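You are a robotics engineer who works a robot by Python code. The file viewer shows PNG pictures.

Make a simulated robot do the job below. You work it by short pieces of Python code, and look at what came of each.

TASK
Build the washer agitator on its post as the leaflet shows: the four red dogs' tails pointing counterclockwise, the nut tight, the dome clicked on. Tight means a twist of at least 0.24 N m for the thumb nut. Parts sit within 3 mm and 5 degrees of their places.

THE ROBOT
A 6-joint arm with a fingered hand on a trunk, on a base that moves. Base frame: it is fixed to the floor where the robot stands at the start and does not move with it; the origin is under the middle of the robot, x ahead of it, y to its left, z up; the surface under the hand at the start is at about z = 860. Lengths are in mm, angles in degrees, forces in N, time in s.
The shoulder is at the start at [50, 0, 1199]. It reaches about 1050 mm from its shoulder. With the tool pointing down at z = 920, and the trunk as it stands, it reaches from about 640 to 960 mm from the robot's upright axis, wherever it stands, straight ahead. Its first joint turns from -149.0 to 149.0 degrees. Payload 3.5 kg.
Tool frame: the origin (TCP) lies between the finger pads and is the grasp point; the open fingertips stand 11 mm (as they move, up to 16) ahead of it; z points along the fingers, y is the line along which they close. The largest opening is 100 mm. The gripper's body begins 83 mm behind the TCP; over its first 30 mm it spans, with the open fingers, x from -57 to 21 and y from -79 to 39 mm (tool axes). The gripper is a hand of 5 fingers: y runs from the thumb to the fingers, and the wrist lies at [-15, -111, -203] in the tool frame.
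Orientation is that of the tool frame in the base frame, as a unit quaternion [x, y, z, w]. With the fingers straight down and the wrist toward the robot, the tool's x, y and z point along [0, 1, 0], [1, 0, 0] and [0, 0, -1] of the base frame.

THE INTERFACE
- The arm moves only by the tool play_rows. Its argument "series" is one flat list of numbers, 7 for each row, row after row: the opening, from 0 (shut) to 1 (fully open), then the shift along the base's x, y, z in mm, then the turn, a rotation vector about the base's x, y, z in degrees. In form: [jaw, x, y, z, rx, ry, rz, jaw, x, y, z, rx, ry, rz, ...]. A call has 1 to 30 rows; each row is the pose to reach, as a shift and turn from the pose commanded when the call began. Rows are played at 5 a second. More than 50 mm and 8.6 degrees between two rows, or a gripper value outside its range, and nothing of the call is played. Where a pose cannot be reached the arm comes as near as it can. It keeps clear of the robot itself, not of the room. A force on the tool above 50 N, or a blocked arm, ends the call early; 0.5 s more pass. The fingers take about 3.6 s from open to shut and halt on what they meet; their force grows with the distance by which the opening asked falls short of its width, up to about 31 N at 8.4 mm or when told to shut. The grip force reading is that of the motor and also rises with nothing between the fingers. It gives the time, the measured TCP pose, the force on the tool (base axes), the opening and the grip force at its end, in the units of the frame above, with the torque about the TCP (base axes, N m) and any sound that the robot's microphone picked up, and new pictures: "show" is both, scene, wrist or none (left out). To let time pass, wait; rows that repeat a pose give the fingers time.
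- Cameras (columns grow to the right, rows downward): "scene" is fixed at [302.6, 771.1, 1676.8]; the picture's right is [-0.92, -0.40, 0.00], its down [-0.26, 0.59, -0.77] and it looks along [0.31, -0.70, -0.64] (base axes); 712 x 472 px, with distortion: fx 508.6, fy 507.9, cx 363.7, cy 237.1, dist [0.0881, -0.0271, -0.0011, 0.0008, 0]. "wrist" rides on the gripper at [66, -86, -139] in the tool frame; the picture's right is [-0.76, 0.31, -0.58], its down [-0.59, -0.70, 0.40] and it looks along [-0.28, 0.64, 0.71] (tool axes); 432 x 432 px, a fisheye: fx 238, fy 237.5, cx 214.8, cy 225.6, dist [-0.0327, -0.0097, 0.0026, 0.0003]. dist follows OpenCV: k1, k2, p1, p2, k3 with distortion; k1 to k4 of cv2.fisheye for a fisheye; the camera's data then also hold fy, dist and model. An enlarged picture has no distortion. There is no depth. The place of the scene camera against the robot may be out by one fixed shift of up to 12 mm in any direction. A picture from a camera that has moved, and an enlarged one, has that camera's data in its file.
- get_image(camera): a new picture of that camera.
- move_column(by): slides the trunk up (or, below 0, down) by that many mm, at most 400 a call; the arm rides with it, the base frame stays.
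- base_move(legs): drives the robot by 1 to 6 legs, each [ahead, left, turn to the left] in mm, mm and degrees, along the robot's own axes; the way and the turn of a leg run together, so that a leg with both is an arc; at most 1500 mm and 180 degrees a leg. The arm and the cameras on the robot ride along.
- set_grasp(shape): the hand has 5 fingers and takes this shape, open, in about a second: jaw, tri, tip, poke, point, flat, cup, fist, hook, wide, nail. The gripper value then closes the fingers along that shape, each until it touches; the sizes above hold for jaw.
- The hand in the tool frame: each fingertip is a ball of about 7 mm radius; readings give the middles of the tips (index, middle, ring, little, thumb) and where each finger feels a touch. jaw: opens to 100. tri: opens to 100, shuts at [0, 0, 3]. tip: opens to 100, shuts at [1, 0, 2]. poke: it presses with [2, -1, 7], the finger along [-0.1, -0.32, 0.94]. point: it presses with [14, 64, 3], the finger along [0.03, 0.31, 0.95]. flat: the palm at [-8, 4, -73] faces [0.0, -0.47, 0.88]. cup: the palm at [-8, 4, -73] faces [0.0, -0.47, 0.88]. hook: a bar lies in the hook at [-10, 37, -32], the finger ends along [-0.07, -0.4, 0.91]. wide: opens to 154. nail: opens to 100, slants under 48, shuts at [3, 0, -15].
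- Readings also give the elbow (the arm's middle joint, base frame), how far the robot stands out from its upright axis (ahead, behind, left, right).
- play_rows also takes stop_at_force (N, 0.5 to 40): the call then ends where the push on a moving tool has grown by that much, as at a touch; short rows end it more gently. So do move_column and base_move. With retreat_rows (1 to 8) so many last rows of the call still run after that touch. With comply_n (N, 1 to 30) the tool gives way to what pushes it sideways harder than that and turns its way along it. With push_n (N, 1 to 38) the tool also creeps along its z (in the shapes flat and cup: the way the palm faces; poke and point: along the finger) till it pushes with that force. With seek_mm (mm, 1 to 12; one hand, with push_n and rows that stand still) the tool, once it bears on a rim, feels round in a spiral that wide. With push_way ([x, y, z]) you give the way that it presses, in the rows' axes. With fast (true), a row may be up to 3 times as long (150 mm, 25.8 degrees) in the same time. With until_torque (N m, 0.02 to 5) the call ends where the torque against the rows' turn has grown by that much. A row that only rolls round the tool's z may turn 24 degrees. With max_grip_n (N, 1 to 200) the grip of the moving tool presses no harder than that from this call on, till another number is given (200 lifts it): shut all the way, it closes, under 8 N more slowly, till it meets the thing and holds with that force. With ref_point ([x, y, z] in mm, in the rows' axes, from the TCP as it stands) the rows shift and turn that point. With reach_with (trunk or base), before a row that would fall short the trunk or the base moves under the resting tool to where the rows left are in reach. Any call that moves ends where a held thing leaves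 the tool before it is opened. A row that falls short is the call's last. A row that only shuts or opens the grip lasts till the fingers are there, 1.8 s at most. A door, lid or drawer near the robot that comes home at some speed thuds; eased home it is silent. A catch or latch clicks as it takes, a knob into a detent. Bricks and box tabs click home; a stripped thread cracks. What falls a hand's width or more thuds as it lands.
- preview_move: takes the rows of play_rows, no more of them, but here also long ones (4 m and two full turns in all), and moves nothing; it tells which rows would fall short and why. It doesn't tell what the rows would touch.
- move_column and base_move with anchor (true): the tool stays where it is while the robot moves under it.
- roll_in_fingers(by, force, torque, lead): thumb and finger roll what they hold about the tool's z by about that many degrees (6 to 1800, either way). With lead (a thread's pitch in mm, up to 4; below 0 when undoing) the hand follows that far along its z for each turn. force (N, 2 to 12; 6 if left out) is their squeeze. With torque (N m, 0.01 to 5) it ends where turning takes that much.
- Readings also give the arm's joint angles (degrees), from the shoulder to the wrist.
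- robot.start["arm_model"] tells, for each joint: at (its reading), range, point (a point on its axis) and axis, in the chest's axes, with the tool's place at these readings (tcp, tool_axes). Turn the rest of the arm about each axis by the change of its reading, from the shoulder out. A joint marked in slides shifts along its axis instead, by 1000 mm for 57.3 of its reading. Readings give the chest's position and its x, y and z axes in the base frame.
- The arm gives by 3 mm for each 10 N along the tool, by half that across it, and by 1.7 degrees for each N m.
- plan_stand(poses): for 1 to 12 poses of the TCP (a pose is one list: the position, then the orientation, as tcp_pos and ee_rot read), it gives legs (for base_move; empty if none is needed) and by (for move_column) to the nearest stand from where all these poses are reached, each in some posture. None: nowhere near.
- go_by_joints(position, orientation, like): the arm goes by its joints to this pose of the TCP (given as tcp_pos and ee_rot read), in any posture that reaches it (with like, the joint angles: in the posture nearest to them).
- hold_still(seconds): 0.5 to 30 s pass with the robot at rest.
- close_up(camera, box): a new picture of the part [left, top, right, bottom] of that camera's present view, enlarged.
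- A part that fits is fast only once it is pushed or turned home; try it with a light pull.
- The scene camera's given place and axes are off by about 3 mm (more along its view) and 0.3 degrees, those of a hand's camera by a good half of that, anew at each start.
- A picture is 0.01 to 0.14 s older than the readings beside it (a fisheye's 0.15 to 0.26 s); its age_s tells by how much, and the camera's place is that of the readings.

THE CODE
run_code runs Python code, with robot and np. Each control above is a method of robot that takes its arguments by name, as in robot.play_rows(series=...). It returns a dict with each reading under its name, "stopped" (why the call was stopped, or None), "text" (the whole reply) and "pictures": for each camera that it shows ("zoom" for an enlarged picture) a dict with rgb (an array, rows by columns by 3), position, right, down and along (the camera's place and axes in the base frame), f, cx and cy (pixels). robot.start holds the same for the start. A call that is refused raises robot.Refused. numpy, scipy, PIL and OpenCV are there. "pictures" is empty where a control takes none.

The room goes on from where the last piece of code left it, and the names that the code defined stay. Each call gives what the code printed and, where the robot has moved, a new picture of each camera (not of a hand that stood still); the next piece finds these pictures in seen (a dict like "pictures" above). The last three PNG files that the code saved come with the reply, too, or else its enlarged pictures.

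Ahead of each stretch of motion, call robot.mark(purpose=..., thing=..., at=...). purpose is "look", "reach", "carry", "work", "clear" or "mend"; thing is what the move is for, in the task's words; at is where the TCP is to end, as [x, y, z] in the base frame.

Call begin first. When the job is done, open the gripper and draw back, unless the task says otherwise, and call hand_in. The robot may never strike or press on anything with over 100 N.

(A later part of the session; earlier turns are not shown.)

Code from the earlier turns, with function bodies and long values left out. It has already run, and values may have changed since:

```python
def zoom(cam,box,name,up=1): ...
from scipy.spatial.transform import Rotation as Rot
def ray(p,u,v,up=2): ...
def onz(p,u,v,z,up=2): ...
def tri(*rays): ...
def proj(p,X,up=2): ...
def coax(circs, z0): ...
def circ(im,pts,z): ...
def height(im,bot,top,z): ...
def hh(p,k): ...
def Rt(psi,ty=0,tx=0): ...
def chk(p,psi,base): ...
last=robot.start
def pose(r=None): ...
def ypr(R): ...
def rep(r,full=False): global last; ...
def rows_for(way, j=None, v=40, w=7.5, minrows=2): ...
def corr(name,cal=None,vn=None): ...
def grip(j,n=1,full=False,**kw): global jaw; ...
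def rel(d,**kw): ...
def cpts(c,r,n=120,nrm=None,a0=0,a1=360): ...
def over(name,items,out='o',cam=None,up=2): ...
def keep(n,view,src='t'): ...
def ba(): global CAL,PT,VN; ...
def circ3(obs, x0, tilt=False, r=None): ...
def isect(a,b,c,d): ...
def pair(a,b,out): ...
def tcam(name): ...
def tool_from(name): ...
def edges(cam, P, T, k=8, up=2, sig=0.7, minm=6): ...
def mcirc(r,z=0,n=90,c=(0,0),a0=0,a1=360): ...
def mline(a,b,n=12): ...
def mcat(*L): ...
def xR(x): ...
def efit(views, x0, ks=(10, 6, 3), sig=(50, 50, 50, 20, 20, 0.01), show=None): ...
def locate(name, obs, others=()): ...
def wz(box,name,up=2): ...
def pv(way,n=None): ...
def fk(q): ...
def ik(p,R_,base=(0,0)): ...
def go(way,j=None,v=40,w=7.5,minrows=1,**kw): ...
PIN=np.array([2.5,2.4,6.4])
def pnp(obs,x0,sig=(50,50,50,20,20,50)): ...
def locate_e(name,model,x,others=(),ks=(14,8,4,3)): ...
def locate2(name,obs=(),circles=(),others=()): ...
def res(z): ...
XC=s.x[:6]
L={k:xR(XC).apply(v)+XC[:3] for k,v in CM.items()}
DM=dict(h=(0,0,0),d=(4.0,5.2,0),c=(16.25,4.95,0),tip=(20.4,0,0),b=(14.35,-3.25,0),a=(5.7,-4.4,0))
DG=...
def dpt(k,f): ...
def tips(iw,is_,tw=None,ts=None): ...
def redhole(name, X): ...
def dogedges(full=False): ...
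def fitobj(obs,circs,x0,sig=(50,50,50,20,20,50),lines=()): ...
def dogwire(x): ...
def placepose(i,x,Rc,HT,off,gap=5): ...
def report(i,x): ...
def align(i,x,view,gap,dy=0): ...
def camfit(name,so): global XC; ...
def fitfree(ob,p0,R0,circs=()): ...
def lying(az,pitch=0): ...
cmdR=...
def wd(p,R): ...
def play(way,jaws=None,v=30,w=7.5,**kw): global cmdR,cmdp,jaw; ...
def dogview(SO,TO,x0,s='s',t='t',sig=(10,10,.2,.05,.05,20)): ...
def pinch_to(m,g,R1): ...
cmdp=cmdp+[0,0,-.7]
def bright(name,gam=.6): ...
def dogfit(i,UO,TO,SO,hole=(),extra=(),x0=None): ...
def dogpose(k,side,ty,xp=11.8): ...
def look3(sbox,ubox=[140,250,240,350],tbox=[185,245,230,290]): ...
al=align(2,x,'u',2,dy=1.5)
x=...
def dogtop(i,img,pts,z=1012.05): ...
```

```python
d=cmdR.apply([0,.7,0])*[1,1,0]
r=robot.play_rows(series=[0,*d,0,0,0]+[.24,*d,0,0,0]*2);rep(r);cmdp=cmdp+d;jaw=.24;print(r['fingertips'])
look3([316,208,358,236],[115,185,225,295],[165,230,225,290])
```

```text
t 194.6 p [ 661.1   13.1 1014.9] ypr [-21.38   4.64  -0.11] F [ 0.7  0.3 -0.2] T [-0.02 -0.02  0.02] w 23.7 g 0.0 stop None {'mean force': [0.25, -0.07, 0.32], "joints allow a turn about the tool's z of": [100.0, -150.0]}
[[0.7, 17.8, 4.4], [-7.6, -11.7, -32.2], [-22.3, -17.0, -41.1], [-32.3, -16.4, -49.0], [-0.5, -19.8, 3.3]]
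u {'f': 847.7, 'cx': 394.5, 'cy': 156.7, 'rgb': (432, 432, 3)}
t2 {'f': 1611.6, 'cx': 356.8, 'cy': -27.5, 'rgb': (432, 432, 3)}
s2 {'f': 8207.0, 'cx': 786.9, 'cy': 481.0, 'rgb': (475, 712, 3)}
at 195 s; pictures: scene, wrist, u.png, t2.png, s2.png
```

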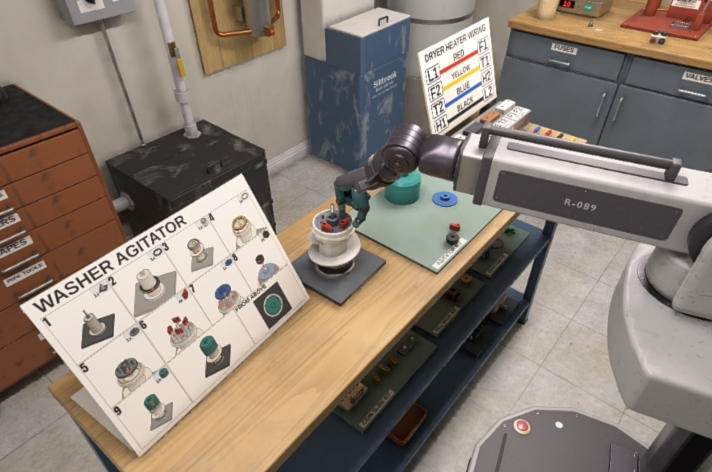

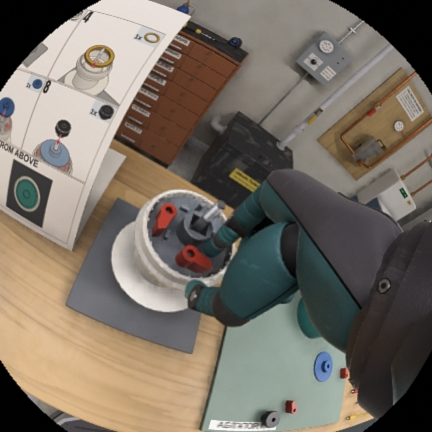

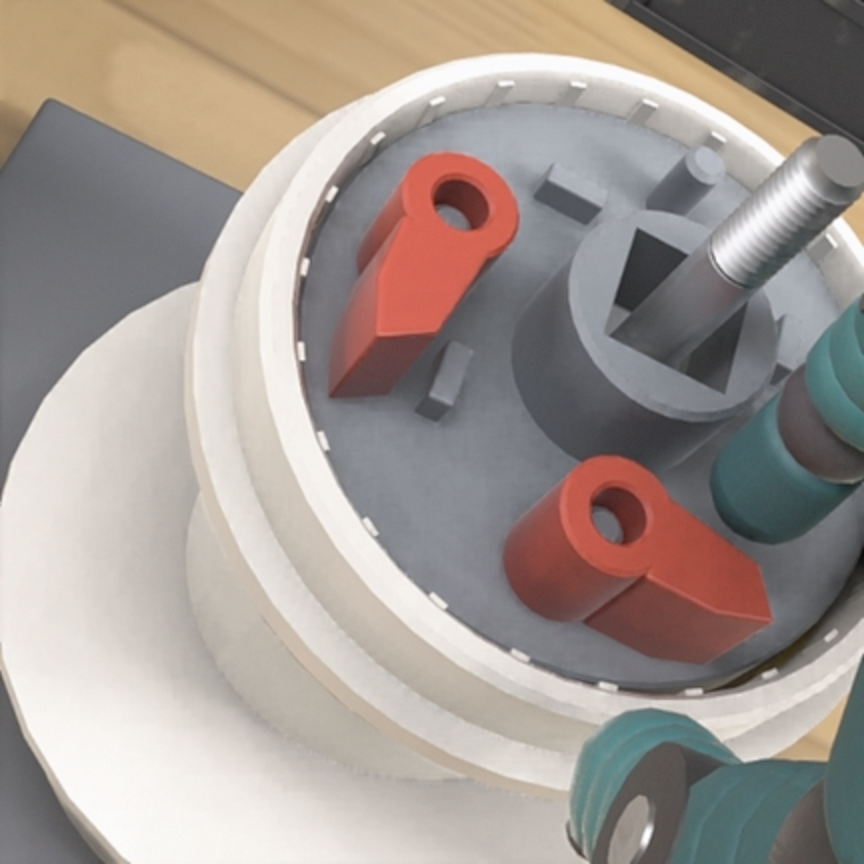

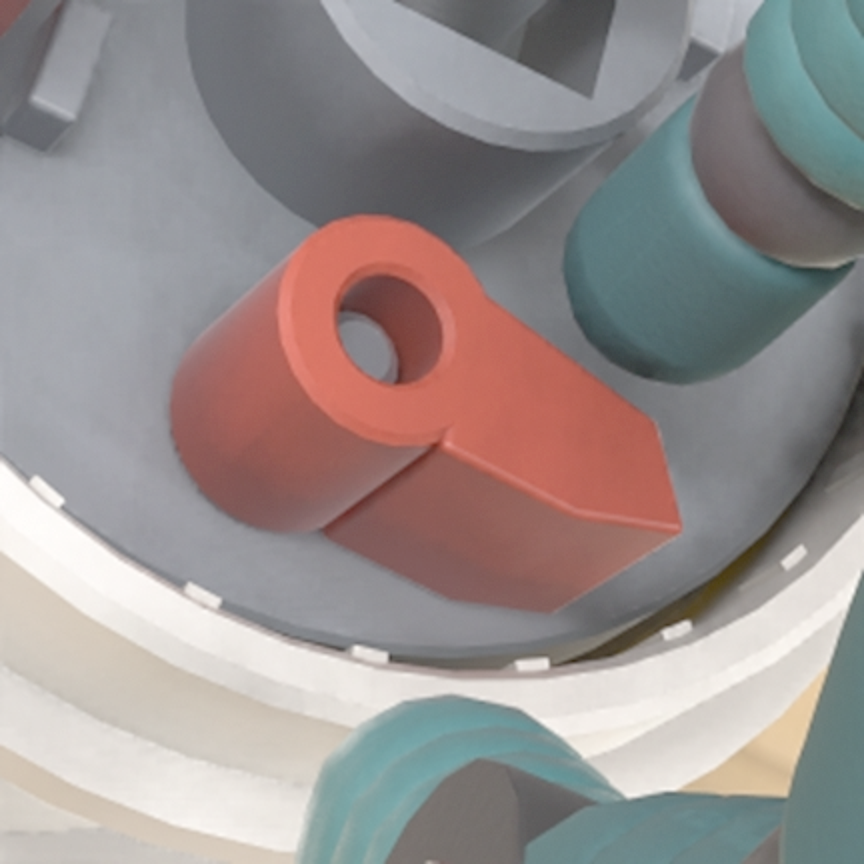

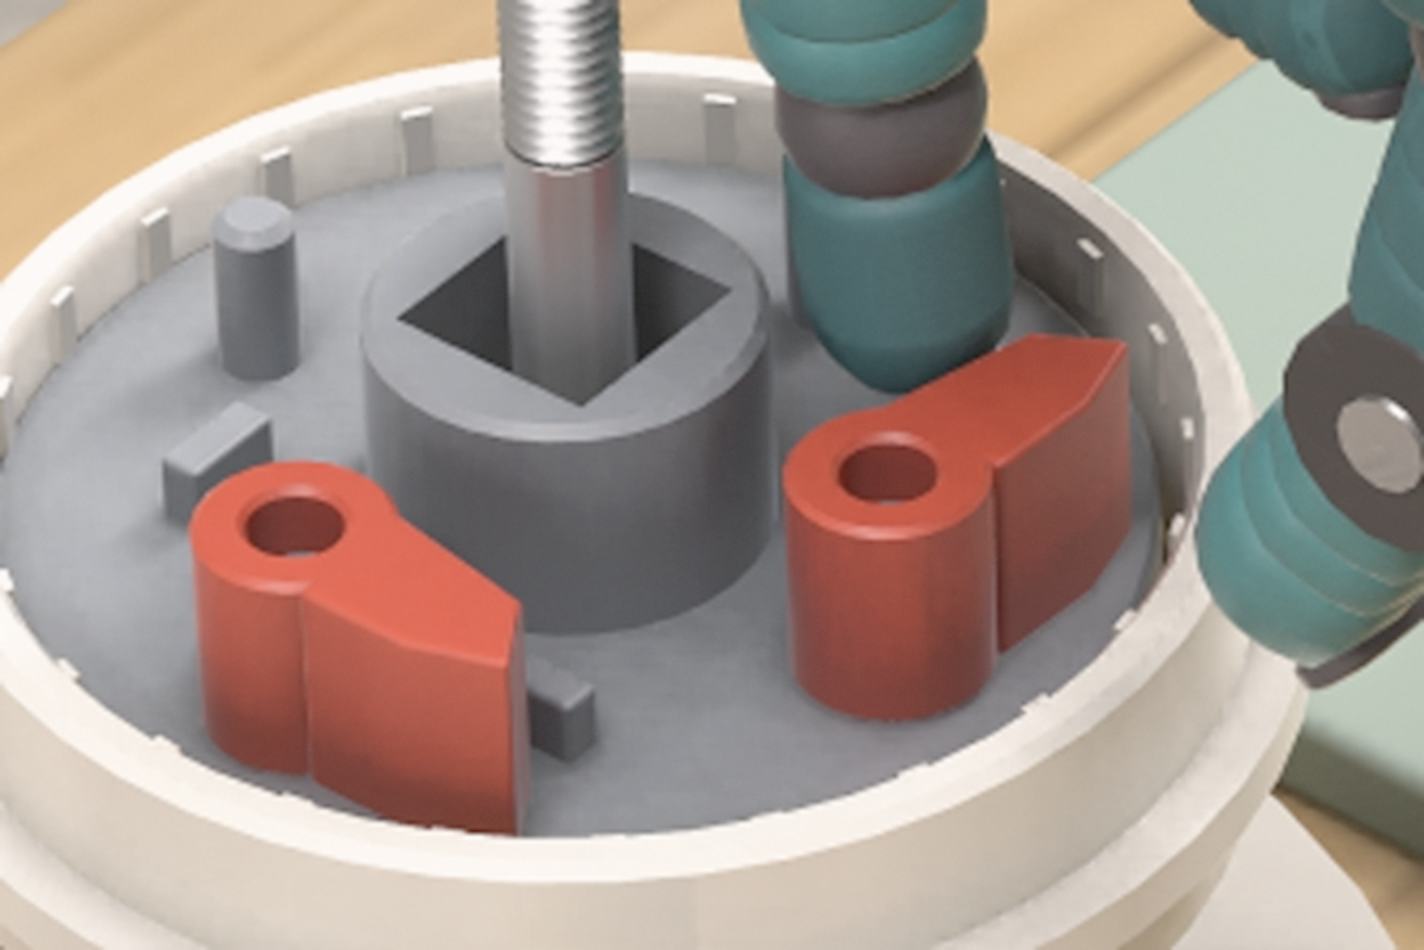

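```python
camfit('s2',{'h0':(396,318),'h2':(732,289),'h3':(580,407),'pin0':(254,214)})
dogtop(2,'s2',{'h':(886,469),'tip':(1127,344),'c':(1032,334),'b':(1083,411)})
dogtop(1,'s2',{'h':(294,521),'tip':(505,666),'c':(520,604)})
g,R1=dogpose('A',1,4,11.2);t=g-np.array([2.5,-3,2])-R1.apply(PIN+[0,1.5,.8]);print(t,ypr(R1))
way=[(cmdp+[0,0,28],cmdR),([650,-70,1040],Rt(5,0)),([590,-180,975],Rt(45,0)),(t+[12,0,40],Rt(90,3)),(t+[0,0,20],R1)]
print([int(wd(*w_)) for w_ in way])
robot.mark(purpose='reach',thing='red dog',at=t.tolist())
play(way,v=28)
rep(robot.hold_still(seconds=.5))
zoom('scene',[432,206,477,236],'s',2);wz([155,235,245,325],'t');print(last['fingertips'])
```

```text
pnp [ 698.95   21.04 1013.47   -0.21   -0.14  -13.09] rms 0.4
{'h': [26.5, 0.62], 'tip': [30.75, 20.37], 'c': [25.17, 17.45], 'b': [32.86, 13.08]}
[('tip', 1.5, 20.2), ('c', 1.1, 16.88), ('b', -1.1, 13.99)]
{'h': [26.62, -0.41], 'tip': [29.79, 19.89], 'c': [24.37, 16.61]}
[('tip', 4.8, 20.54), ('c', 4.0, 17.17)]
[ 492.79 -221.58  884.81] [99.  4.  0.]
[495, 498, 541, 586, 592]
t 199.6 p [ 494.2 -221.9  904.5] ypr [99.07  4.14  0.02] F [ 0.2 -0.3  0.2] T [-0.02 -0.01  0.  ] w 23.6 g 0.1 stop None {"joints allow a turn about the tool's z of": [60.0, -10.0]}
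t 200.1 p [ 494.2 -221.9  904.5] ypr [98.96  4.14  0.02] F [ 0.5 -0.4  0.5] T [-0.01 -0.01 -0.01] w 23.6 g 0.0 stop None {'mean force': [0.39, -0.01, 0.07]}
s {'f': 8033.3, 'cx': -1072.5, 'cy': 490.9, 'rgb': (475, 712, 3)}
t {'f': 1027.5, 'cx': 287.4, 'cy': -40.8, 'rgb': (432, 432, 3)}
[[0.7, 17.8, 4.4], [-7.6, -11.7, -32.2], [-22.3, -17.0, -41.1], [-32.3, -16.4, -49.0], [-0.6, -19.9, 3.7]]
at 200 s; pictures: scene, wrist, s.png, t.png
```

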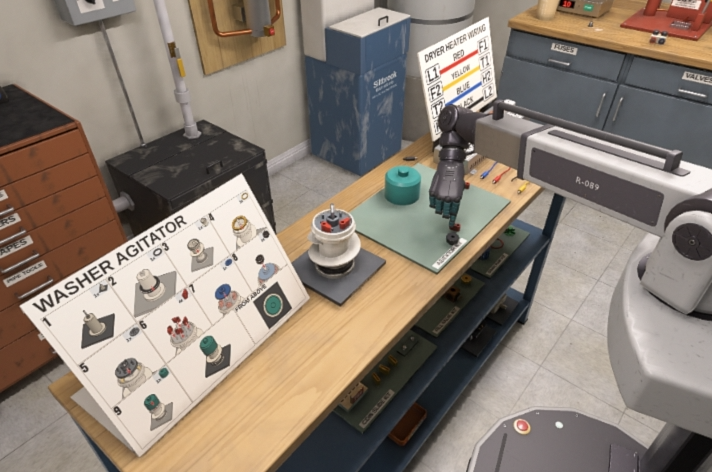

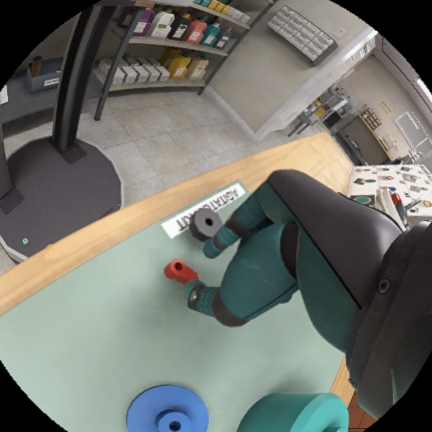

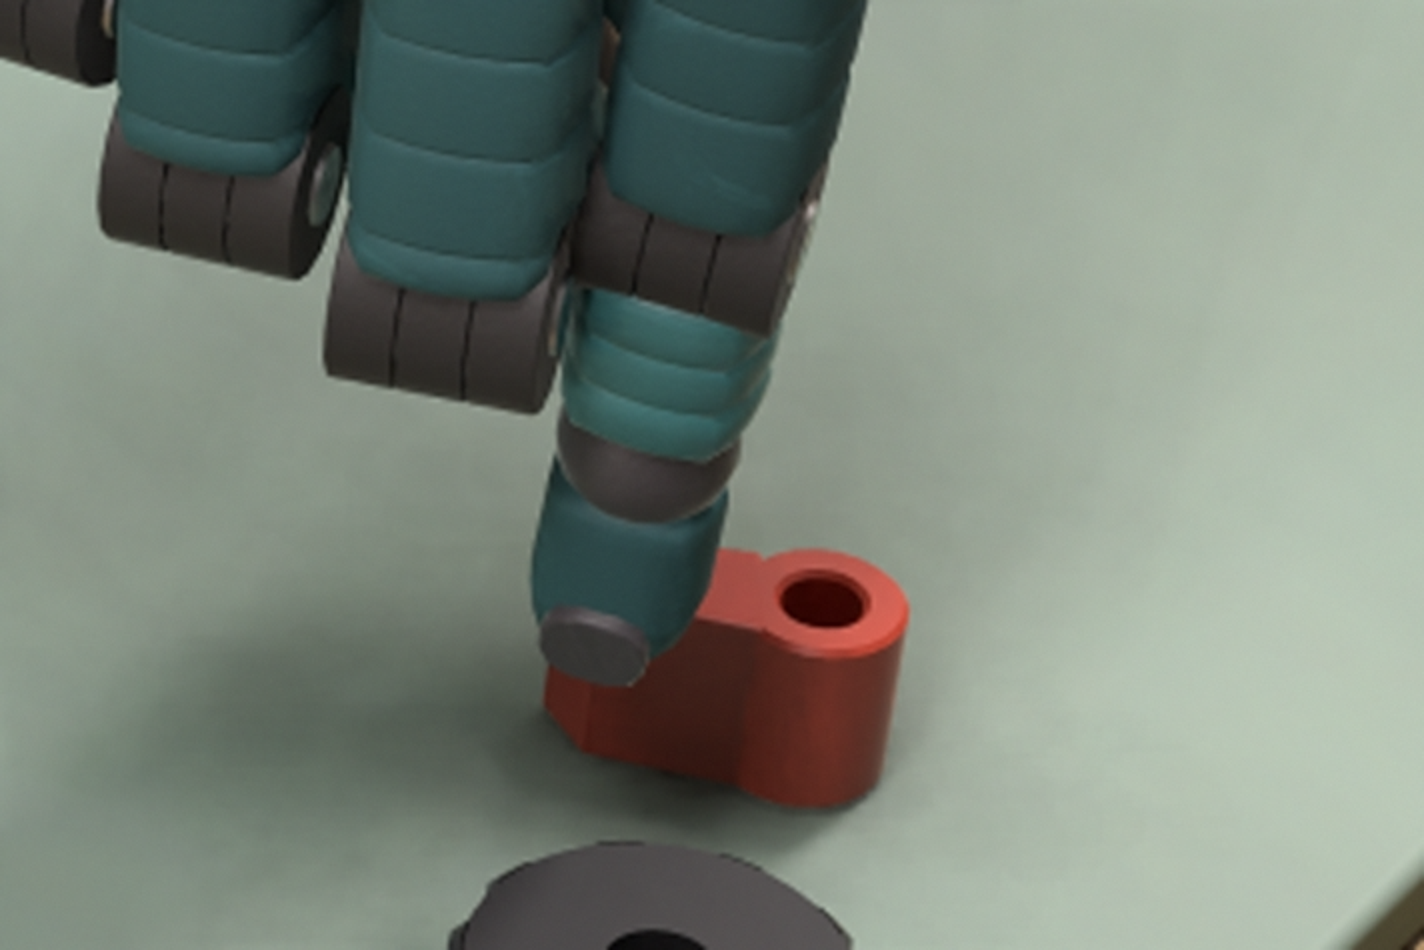

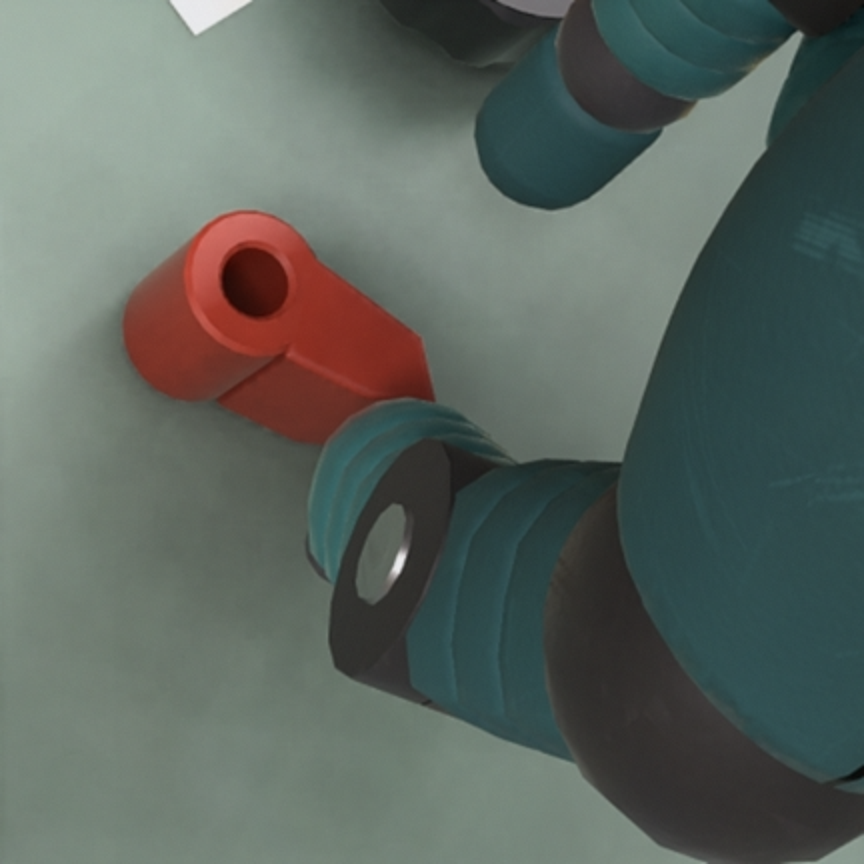

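```python
x=dogview({'h':(823,598),'cb':(582,750),'tipb':(544,710),'d':(762,628),'a':(758,555)},{'h':(256,280),'c':(420,337),'d':(319,260),'a':(289,350),'b':(366,393),'ab':(216,398)},np.r_[DG['A'][:3],0,0,DG['A'][3]])
DG['A']=np.r_[x[:2],884,x[5]]
tips((546,139),(620,583))
p,R_=tool_from('t');m=p+R_.apply([1.8,2.3,7.8])
g,R1=dogpose('A',1,4,11.0);print(g,ypr(R1));print('mid in dog',xR(x).inv().apply(m-x[:3]))
```

```text
x [ 480.63 -223.54  884.04    0.01    0.02    5.78] view [ 2.17 -2.09  1.78 -0.06 -0.22 -0.02] 
res [ 0.48  1.07 -0.25  3.55 -1.53 -4.99 -1.48  2.46  2.97 -1.43  1.05 -2.18  1.24 -3.29 -2.84 -1.3  -3.77  2.52  4.39  3.6   0.31  0.93]
OFF [ 5.5  -1.23  1.87] [98.8   3.93  0.07]
I [ 492.45 -201.06  898.46] [-0.37 -0.   -0.09] [ 1.88 22.4   8.34]
[ 491.51 -221.77  879.8 ] [98.98  4.    0.  ]
mid in dog [15.19  1.11 14.98]
at 200 s; pictures: none, as the robot has not moved
```

```python
t=pinch_to(m,g+[0,0,0.],R1)-R1.apply([0,4,0]);print(t)
robot.mark(purpose='reach',thing='red dog',at=t.tolist())
go([(t+[0,0,11],R1),(t,R1)],v=10)
grip(0,2,max_grip_n=6)
zoom('scene',[434,210,476,238],'s',2);wz([165,235,245,315],'t');bright('t',.7)
```

```text
[ 489.29 -226.39  885.59]
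t 201.5 p [ 490.8 -225.8  884.8] ypr [98.96  4.14  0.02] F [-0.1 -0.1  0.2] T [ 0.   -0.03 -0.04] w 23.6 g 0.1 stop None {"joints allow a turn about the tool's z of": [60.0, -20.0]}
t 204.4 p [ 490.5 -225.7  884.8] ypr [98.96  4.14  0.02] F [-0.1  0.5 -0.6] T [ 0.   -0.03  0.  ] w 7.0 g 6.0 stop None {'mean force': [0.1, -0.05, -0.01], 'touch': [[1.0, 8.2, 3.4], None, None, None, [1.0, -1.1, 3.2]], "joints allow a turn about the tool's z of": [60.0, -20.0]}
tips [[1.0, 12.9, 2.9], [-9.5, -12.0, -34.9], [-23.3, -18.1, -47.7], [-30.9, -18.0, -56.9], [0.0, -7.0, 2.5]]
s {'f': 8207.0, 'cx': -1111.7, 'cy': 447.6, 'rgb': (475, 712, 3)}
t {'f': 1183.1, 'cx': 268.9, 'cy': -46.9, 'rgb': (432, 432, 3)}
at 204 s; pictures: scene, wrist, s.png, t.png
```

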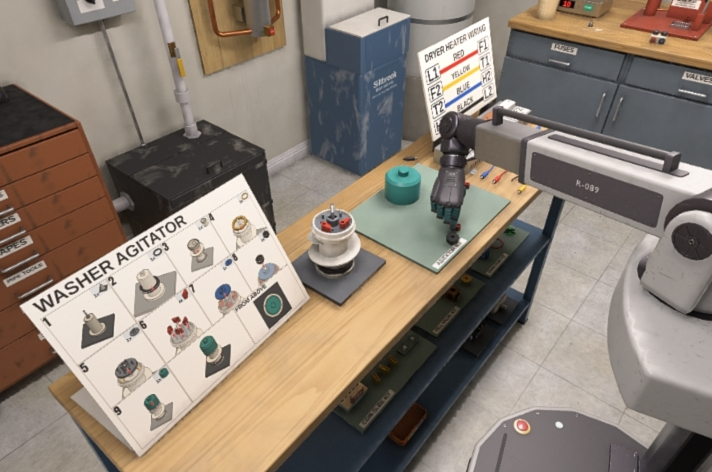

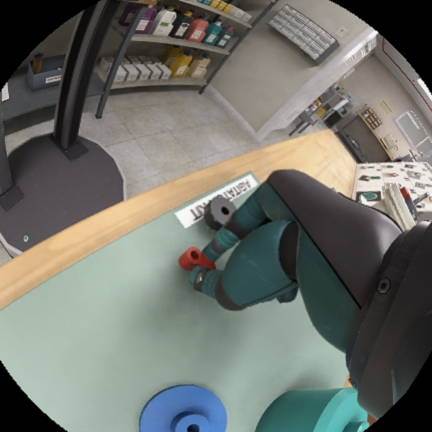

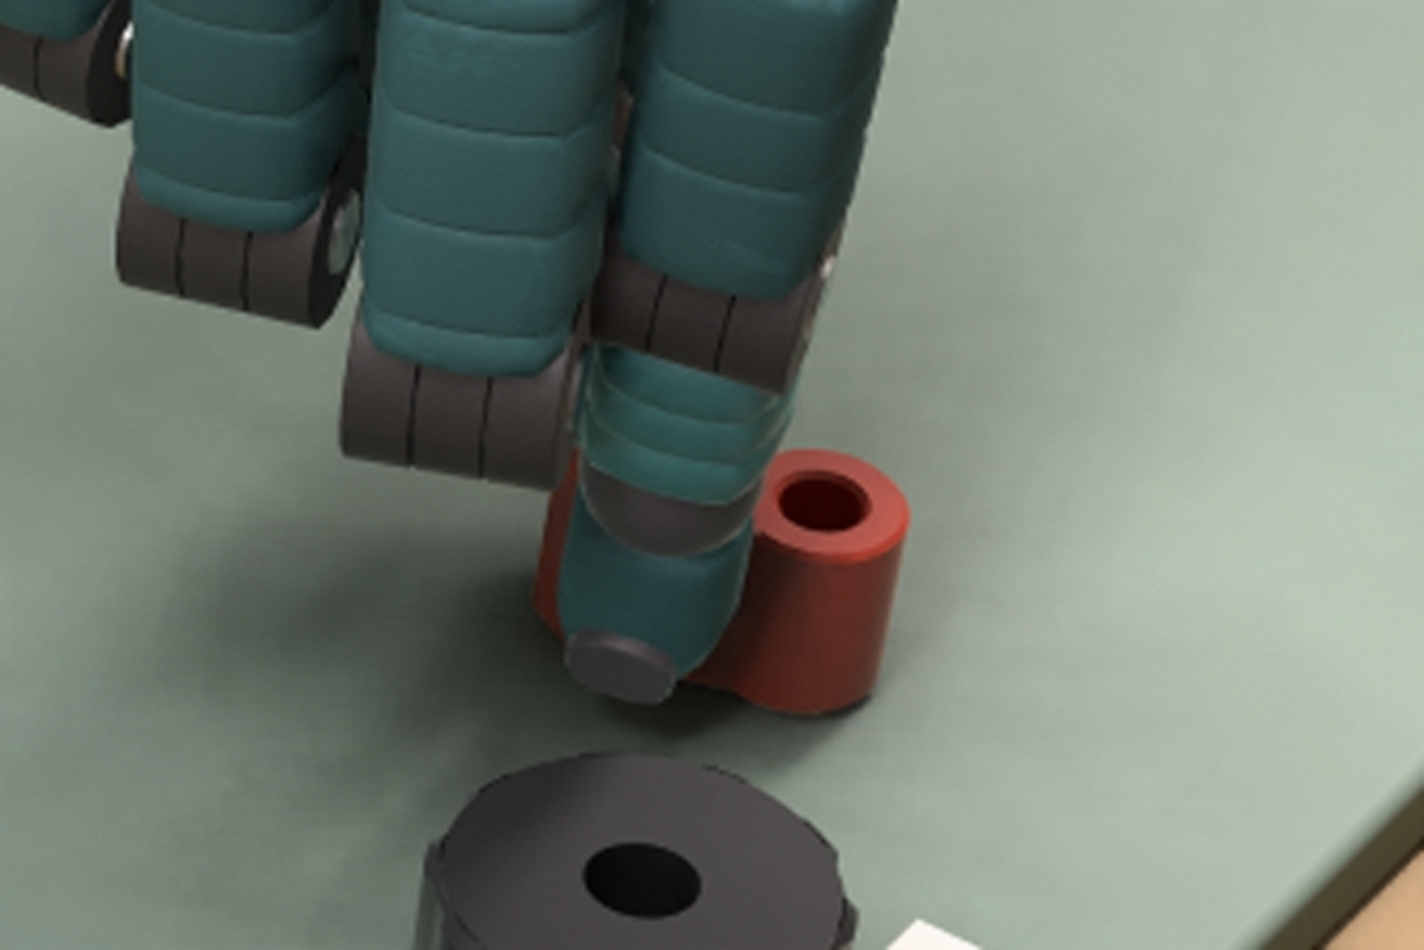

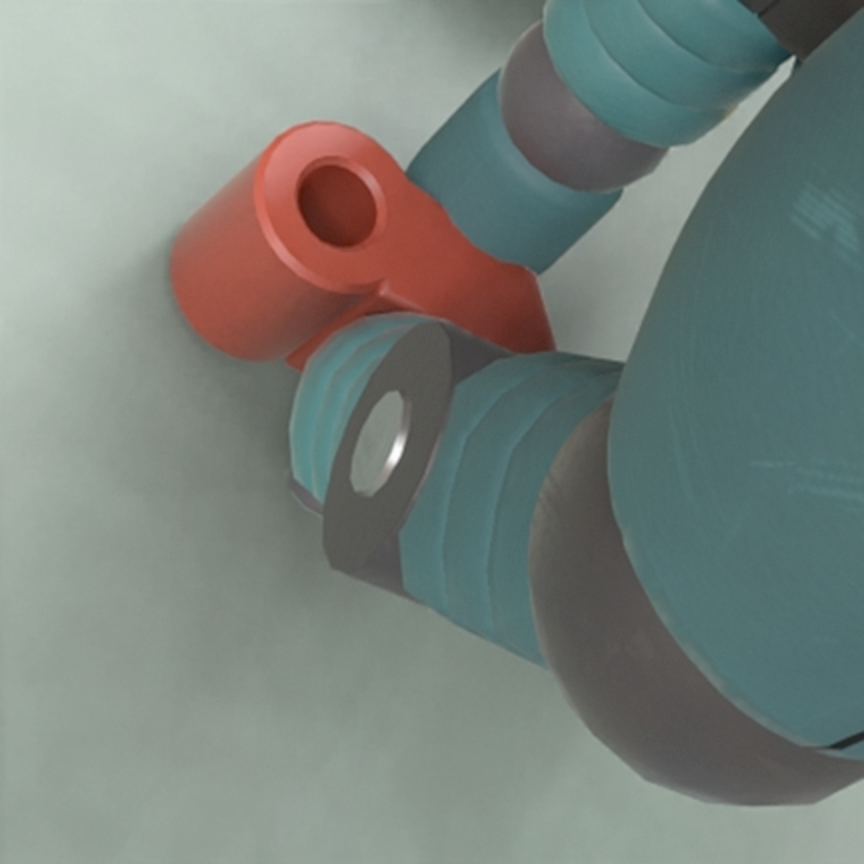

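```python
x=dogview({'h':(823,500),'tipb':(532,608),'db':(737,692)},{'h':(340,202),'c':(535,272),'d':(406,178),'a':(386,284),'ab':(287,362)},x,sig=(10,10,2,1.5,1.5,20))
p,R_=tool_from('t');HT=R_.inv().apply(x[:3]-p);print('HT',HT,'off',p-cmdp)
t,R2=placepose(3,x,cmdR,HT,np.array([3.8,0,1.]),5);print(t,ypr(R2))
print('stud in tool',R2.inv().apply(L['stud']-t-[3.8,0,1]),R2.inv().apply(L['stud']-t+[-3.8,0,11]))
way=[(cmdp+[3,0,35],cmdR),([600,-140,1010],Rt(75,0)),(t+[-8,-15,32],R2),(t+[0,0,16],R2),(t,R2)]
Y=rows_for(way,None,28,7.5,1);print(len(Y),robot.preview_move(series=Y.ravel().tolist())['text'])
a=ypr(R2)
if abs(a[0]-67)<5 and abs(a[1]-4)<3 and abs(a[2])<3:
    robot.mark(purpose='carry',thing='red dog',at=t.tolist())
    play(way,v=28);rep(robot.hold_still(seconds=.5));print(last['fingertips'])
    look3([314,198,356,226],[110,185,220,295],[165,230,225,290])
```

```text
x [ 479.38 -222.13  885.7    -2.62   -0.7     7.63] view [ 1.57 -0.98  1.57  0.06 -0.08 -0.03] 
res [-0.25  1.95  1.9  -0.02 -1.45 -1.51  2.15 -1.43  1.95 -4.61  1.94  0.7  -3.51  5.22 -2.24  0.07]
HT [14.72  6.66  2.93] off [ 5.83 -0.04  1.99]
[ 699.63  -17.67 1029.26] [64.56  4.29 -2.69]
stud in tool [ 21.93  33.45 -13.66] [ 22.83  34.01 -25.61]
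16 would fall short: row 10, 11, 12, 13, 14, 15, 16 (row 10: the arm would meet the robot's body; short by 25.0 mm and 2.0 degrees; another posture of the arm reaches the last pose; with reach_with the robot looks for a place from which the rows are in reach)
fingertips at the last pose, as now bent (base frame): [[705.0, -6.0, 1026.0], [706.0, -35.0, 1062.0], [716.0, -48.0, 1073.0], [724.0, -52.0, 1082.0], [698.0, -24.0, 1025.0]]
Traceback (most recent call last):
  File "code132", line 10, in <module>
    play(way,v=28);rep(robot.hold_still(seconds=.5));print(last['fingertips'])
    ~~~~^^^^^^^^^^
  File "code100", line 7, in play
    if 'every row is in reach' not in tx: raise RuntimeError(tx)
                                          ^^^^^^^^^^^^^^^^^^^^^^
RuntimeError: would fall short: row 10, 11, 12, 13, 14, 15, 16 (row 10: the arm would meet the robot's body; short by 25.0 mm and 2.0 degrees; another posture of the arm reaches the last pose; with reach_with the robot looks for a place from which the rows are in reach)
fingertips at the last pose, as now bent (base frame): [[705.0, -6.0, 1026.0], [706.0, -35.0, 1062.0], [716.0, -48.0, 1073.0], [724.0, -52.0, 1082.0], [698.0, -24.0, 1025.0]]
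at 204 s; pictures: scene, wrist
```

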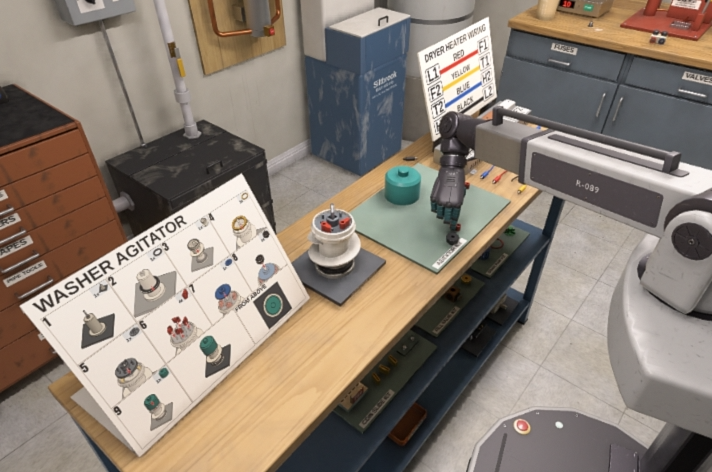

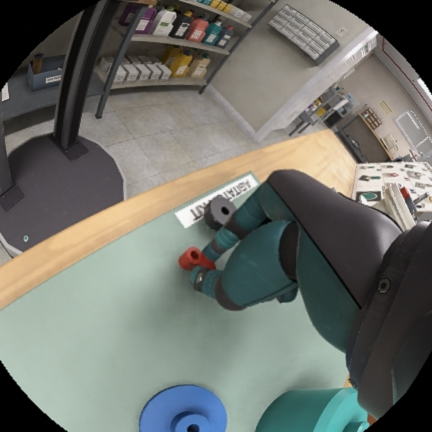

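```python
print(last['trunk travel left (down, up)'],last['joint angles'])
for dz in (0,15,32):
    for ty in (0,2,4.3):
        print(dz,ty,ik(t+[0,0,dz],Rt(64.6,ty,-1)).round(0),ik(t+[0,0,dz-80],Rt(64.6,ty,-1)).round(0))
for ty in (0,2,4):
  for h in (0,12):
    R2=Rt(64.6,ty,-1);way=[(cmdp+[3,0,35],cmdR),([600,-140,1000],Rt(75,-3)),(t+[-20,-45,h+5],Rt(66,-2)),(t+[0,0,h],R2)]
    Y=rows_for(way,None,28,7.5,1);print(ty,h,len(Y),robot.preview_move(series=Y.ravel().tolist())['text'][:140])
```

```text
[-694.0, 16.0] [34.2, 79.2, 0.0, 6.9, 24.7, -107.2, -130.4]
0 0 [ 12.  93.   8.  37. -84. -78.] [ 12.  86.   8.  38. -78. -82.]
0 2 [ 12.  93.   9.  37. -86. -76.] [ 12.  86.   9.  38. -80. -81.]
0 4.3 [ 12.  93.   9.  38. -87. -75.] [ 12.  86.   9.  38. -82. -80.]
15 0 [ 12.  94.   8.  37. -85. -77.] [ 12.  87.   8.  38. -79. -81.]
15 2 [ 12.  94.   9.  37. -87. -76.] [ 12.  87.   9.  38. -81. -80.]
15 4.3 [ 12.  94.   9.  38. -88. -74.] [ 12.  87.   9.  38. -83. -79.]
32 0 [ 12.  96.   9.  37. -86. -76.] [ 12.  89.   8.  37. -80. -80.]
32 2 [ 12.  96.   9.  37. -88. -75.] [ 12.  88.   9.  38. -82. -79.]
32 4.3 [ 12.  96.   9.  38. -90. -74.] [ 12.  88.   9.  38. -84. -78.]
0 0 15 every row is in reach
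fingertips at the last pose, as now bent (base frame): [[705.0, -6.0, 1026.0], [704.0, -33.0, 1063.0], [714.0, -45.0, 
0 12 16 every row is in reach
fingertips at the last pose, as now bent (base frame): [[705.0, -6.0, 1038.0], [704.0, -33.0, 1075.0], [714.0, -45.0, 
2 0 15 every row is in reach
fingertips at the last pose, as now bent (base frame): [[705.0, -6.0, 1026.0], [705.0, -34.0, 1063.0], [715.0, -46.0, 
2 12 16 every row is in reach
fingertips at the last pose, as now bent (base frame): [[705.0, -6.0, 1038.0], [705.0, -34.0, 1075.0], [715.0, -46.0, 
4 0 15 every row is in reach
fingertips at the last pose, as now bent (base frame): [[705.0, -6.0, 1026.0], [706.0, -34.0, 1062.0], [717.0, -46.0, 
4 12 16 every row is in reach
fingertips at the last pose, as now bent (base frame): [[705.0, -6.0, 1038.0], [706.0, -34.0, 1074.0], [717.0, -46.0,
at 204 s; pictures: scene, wrist
```

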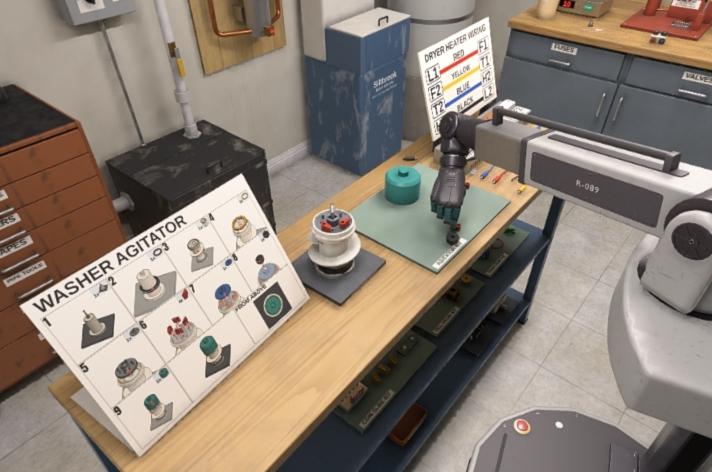

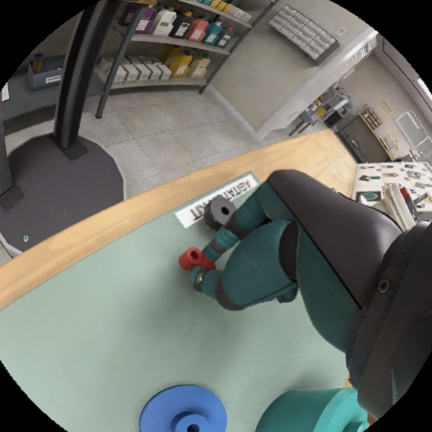

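```python
R2=Rt(64.8,3.6,-.7);t=L['pin3']+[0,0,20.5]-np.array([3.8,0,1.])-R2.apply(HT)
way=[(cmdp+[3,0,35],cmdR),([600,-140,1000],Rt(75,-3)),(t+[-20,-45,17],Rt(66,-2)),(t+[0,0,10],R2),(t,R2)]
robot.mark(purpose='carry',thing='red dog',at=t.tolist())
play(way,v=26);rep(robot.hold_still(seconds=.5));print(last['fingertips'])
look3([314,200,356,228],[110,185,220,295],[165,230,225,290])
```

```text
t 208.3 p [ 699.9  -18.1 1029.3] ypr [65.02  3.68 -0.71] F [ 0.8 -0.3 -0.4] T [ 0.    0.02 -0.05] w 2.5 g 5.9 stop None {'touch': [[1.3, 8.5, 3.4], None, None, None, [1.2, -0.7, 3.9]], "joints allow a turn about the tool's z of": [180.0, 0.0]}
t 208.8 p [ 700.1  -18.2 1029.7] ypr [65.13  3.59 -0.85] F [ 0.6 -0.5  0.1] T [-0.02 -0.02  0.  ] w 2.5 g 6.0 stop None {'mean force': [-0.27, -0.26, 0.56], 'touch': [[1.1, 9.2, 2.4], None, None, None, [0.7, -1.9, 4.4]]}
[[1.0, 12.1, 3.5], [-8.3, -14.2, -47.8], [-23.8, -18.7, -55.1], [-31.8, -17.5, -62.7], [-0.3, -7.0, 4.5]]
u {'f': 838.4, 'cx': 412.9, 'cy': 157.1, 'rgb': (432, 432, 3)}
t2 {'f': 1611.6, 'cx': 356.8, 'cy': -27.5, 'rgb': (432, 432, 3)}
s2 {'f': 8207.0, 'cx': 819.0, 'cy': 609.9, 'rgb': (475, 712, 3)}
at 209 s; pictures: scene, wrist, u.png, t2.png, s2.png
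```

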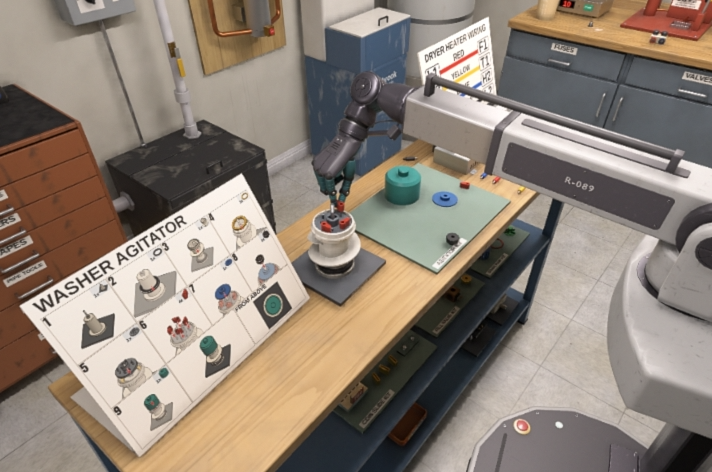

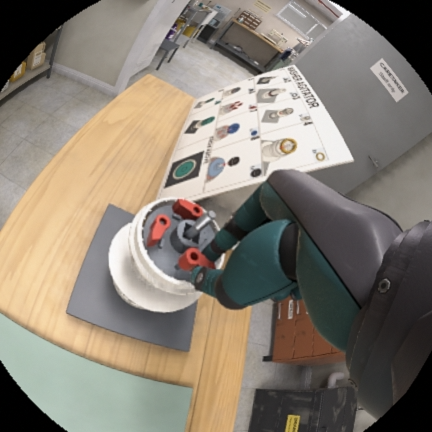

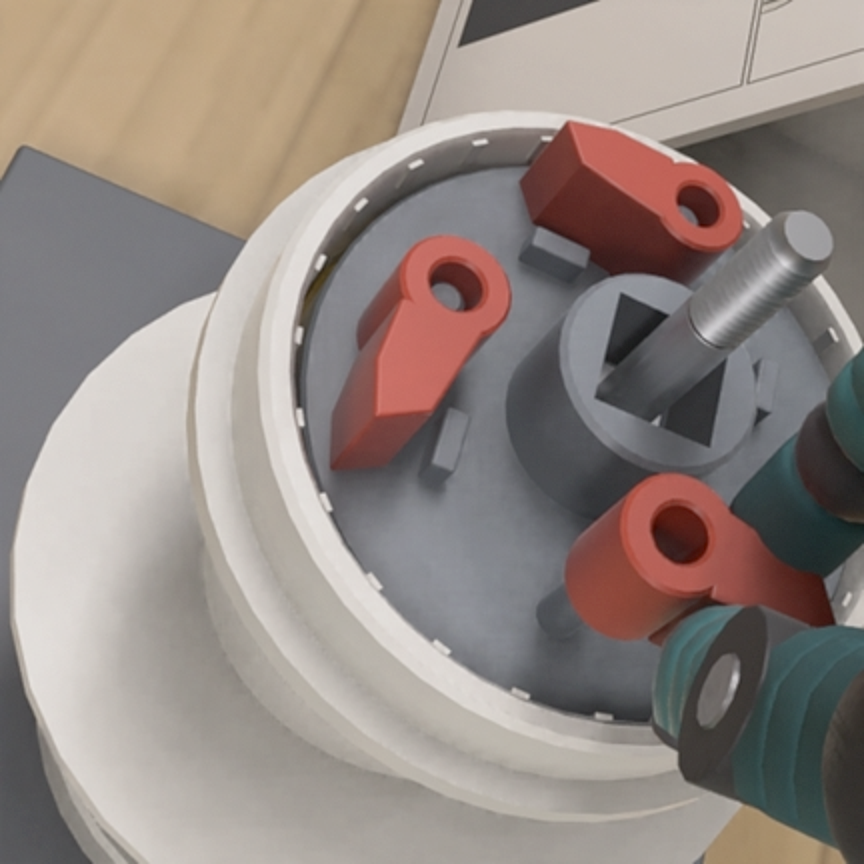

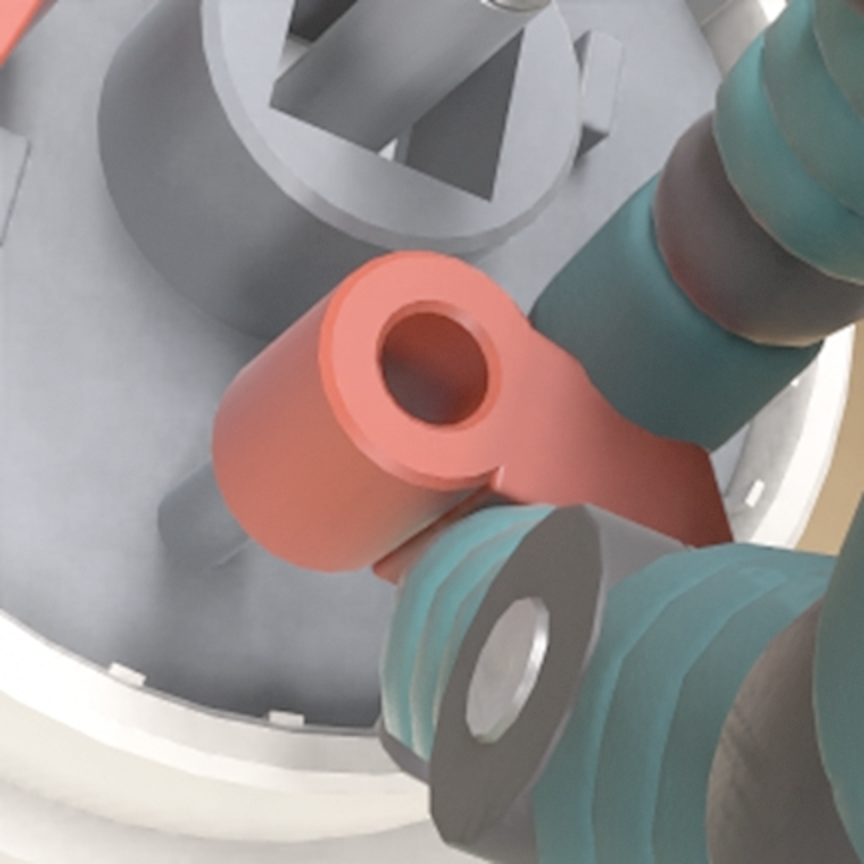

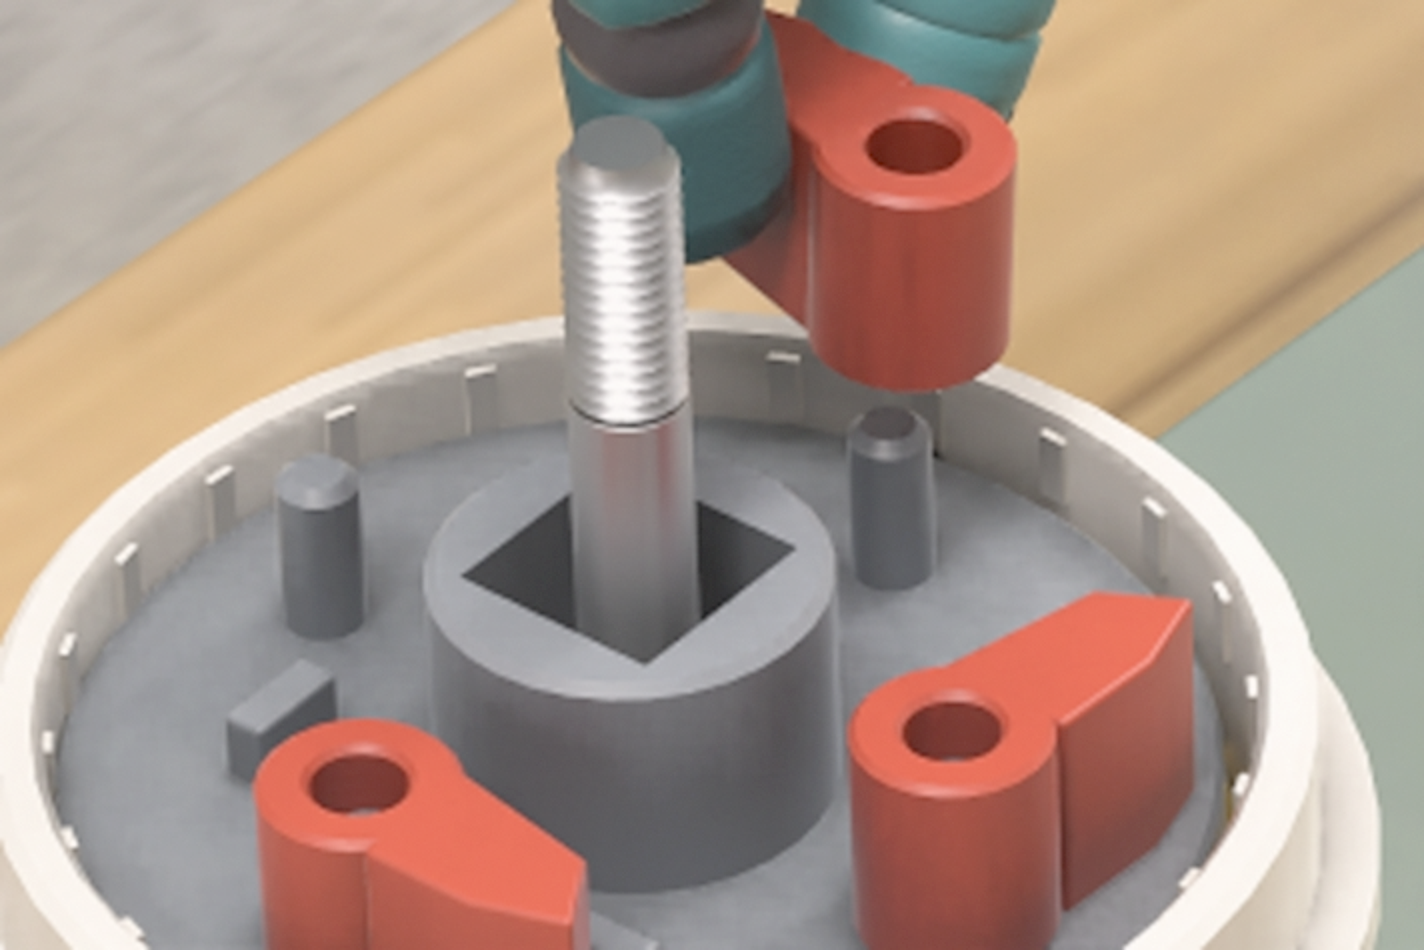

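```python
L['d1']=onz(corr('s2'),359,779,1012.1);L['d2']=onz(corr('s2'),951,727,1012.1);print(proj(corr('s2'),L['pin3']))
x=dogfit(3,{'d1':(699,204),'h3':(622,292),'h2':(594,397),'h1':(711,447),'stud':(809,234),'d2':(456,284)},
 {'h':(438,365),'c':(707,448),'a':(500,476),'ab':(372,567),'d':(532,328)},{'h':(915,143),'d':(820,143),'a':(911,79),'db':(808,330)},
 extra=[('t2',(0,0,-15.3),6.75,[(212,440),(225,497),(262,546),(330,571)]),('s2',(0,0,-15.3),6.75,[(825,362),(860,385),(905,392),(960,383),(1000,355)])])
al=align(3,x,'u',2,dy=1.5);print(al[0],ypr(al[1]),wd(*al))
over('t2',dogwire(x),'o');over('s2',dogwire(x)+[np.array([L['pin3']])],'o2')
```

```text
[[890.21 425.55]]
view [ 0.67  1.04 -0.34 -0.02  0.01 -0.07] [ 1.18  2.06 -1.28 -1.84 -0.06 -0.99 -0.79 -0.42  0.69 -0.23  0.28  1.49]
fit [ 691.63   -7.58 1030.3     1.06   -2.83  334.43] sd [0.04 0.05 0.04 0.28 0.24 0.31] 
res [-0.84 -4.37  8.39 -3.15 -6.87  8.43 -0.81  5.23  0.33 -2.66 -0.5  -0.61 -5.59  0.38  1.67  0.67  0.77  4.08  1.22  0.74 -2.1  -1.85  0.21 -3.07
 -1.9  -0.13  1.49]
hole bottom - pin [-0.45 -2.1   6.08] top [-1.24 -2.4  22.05] yaw err 1.2227947000836252
OFF [ 4.45 -0.34  0.22]
shift [ 1.13  2.4  -4.47] rot [-1.06  2.83  0.28]
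[ 700.8   -15.18 1025.2 ] [65.05  5.71  1.46] 648.0455333884139
at 209 s; pictures: o.png, o2.png
```

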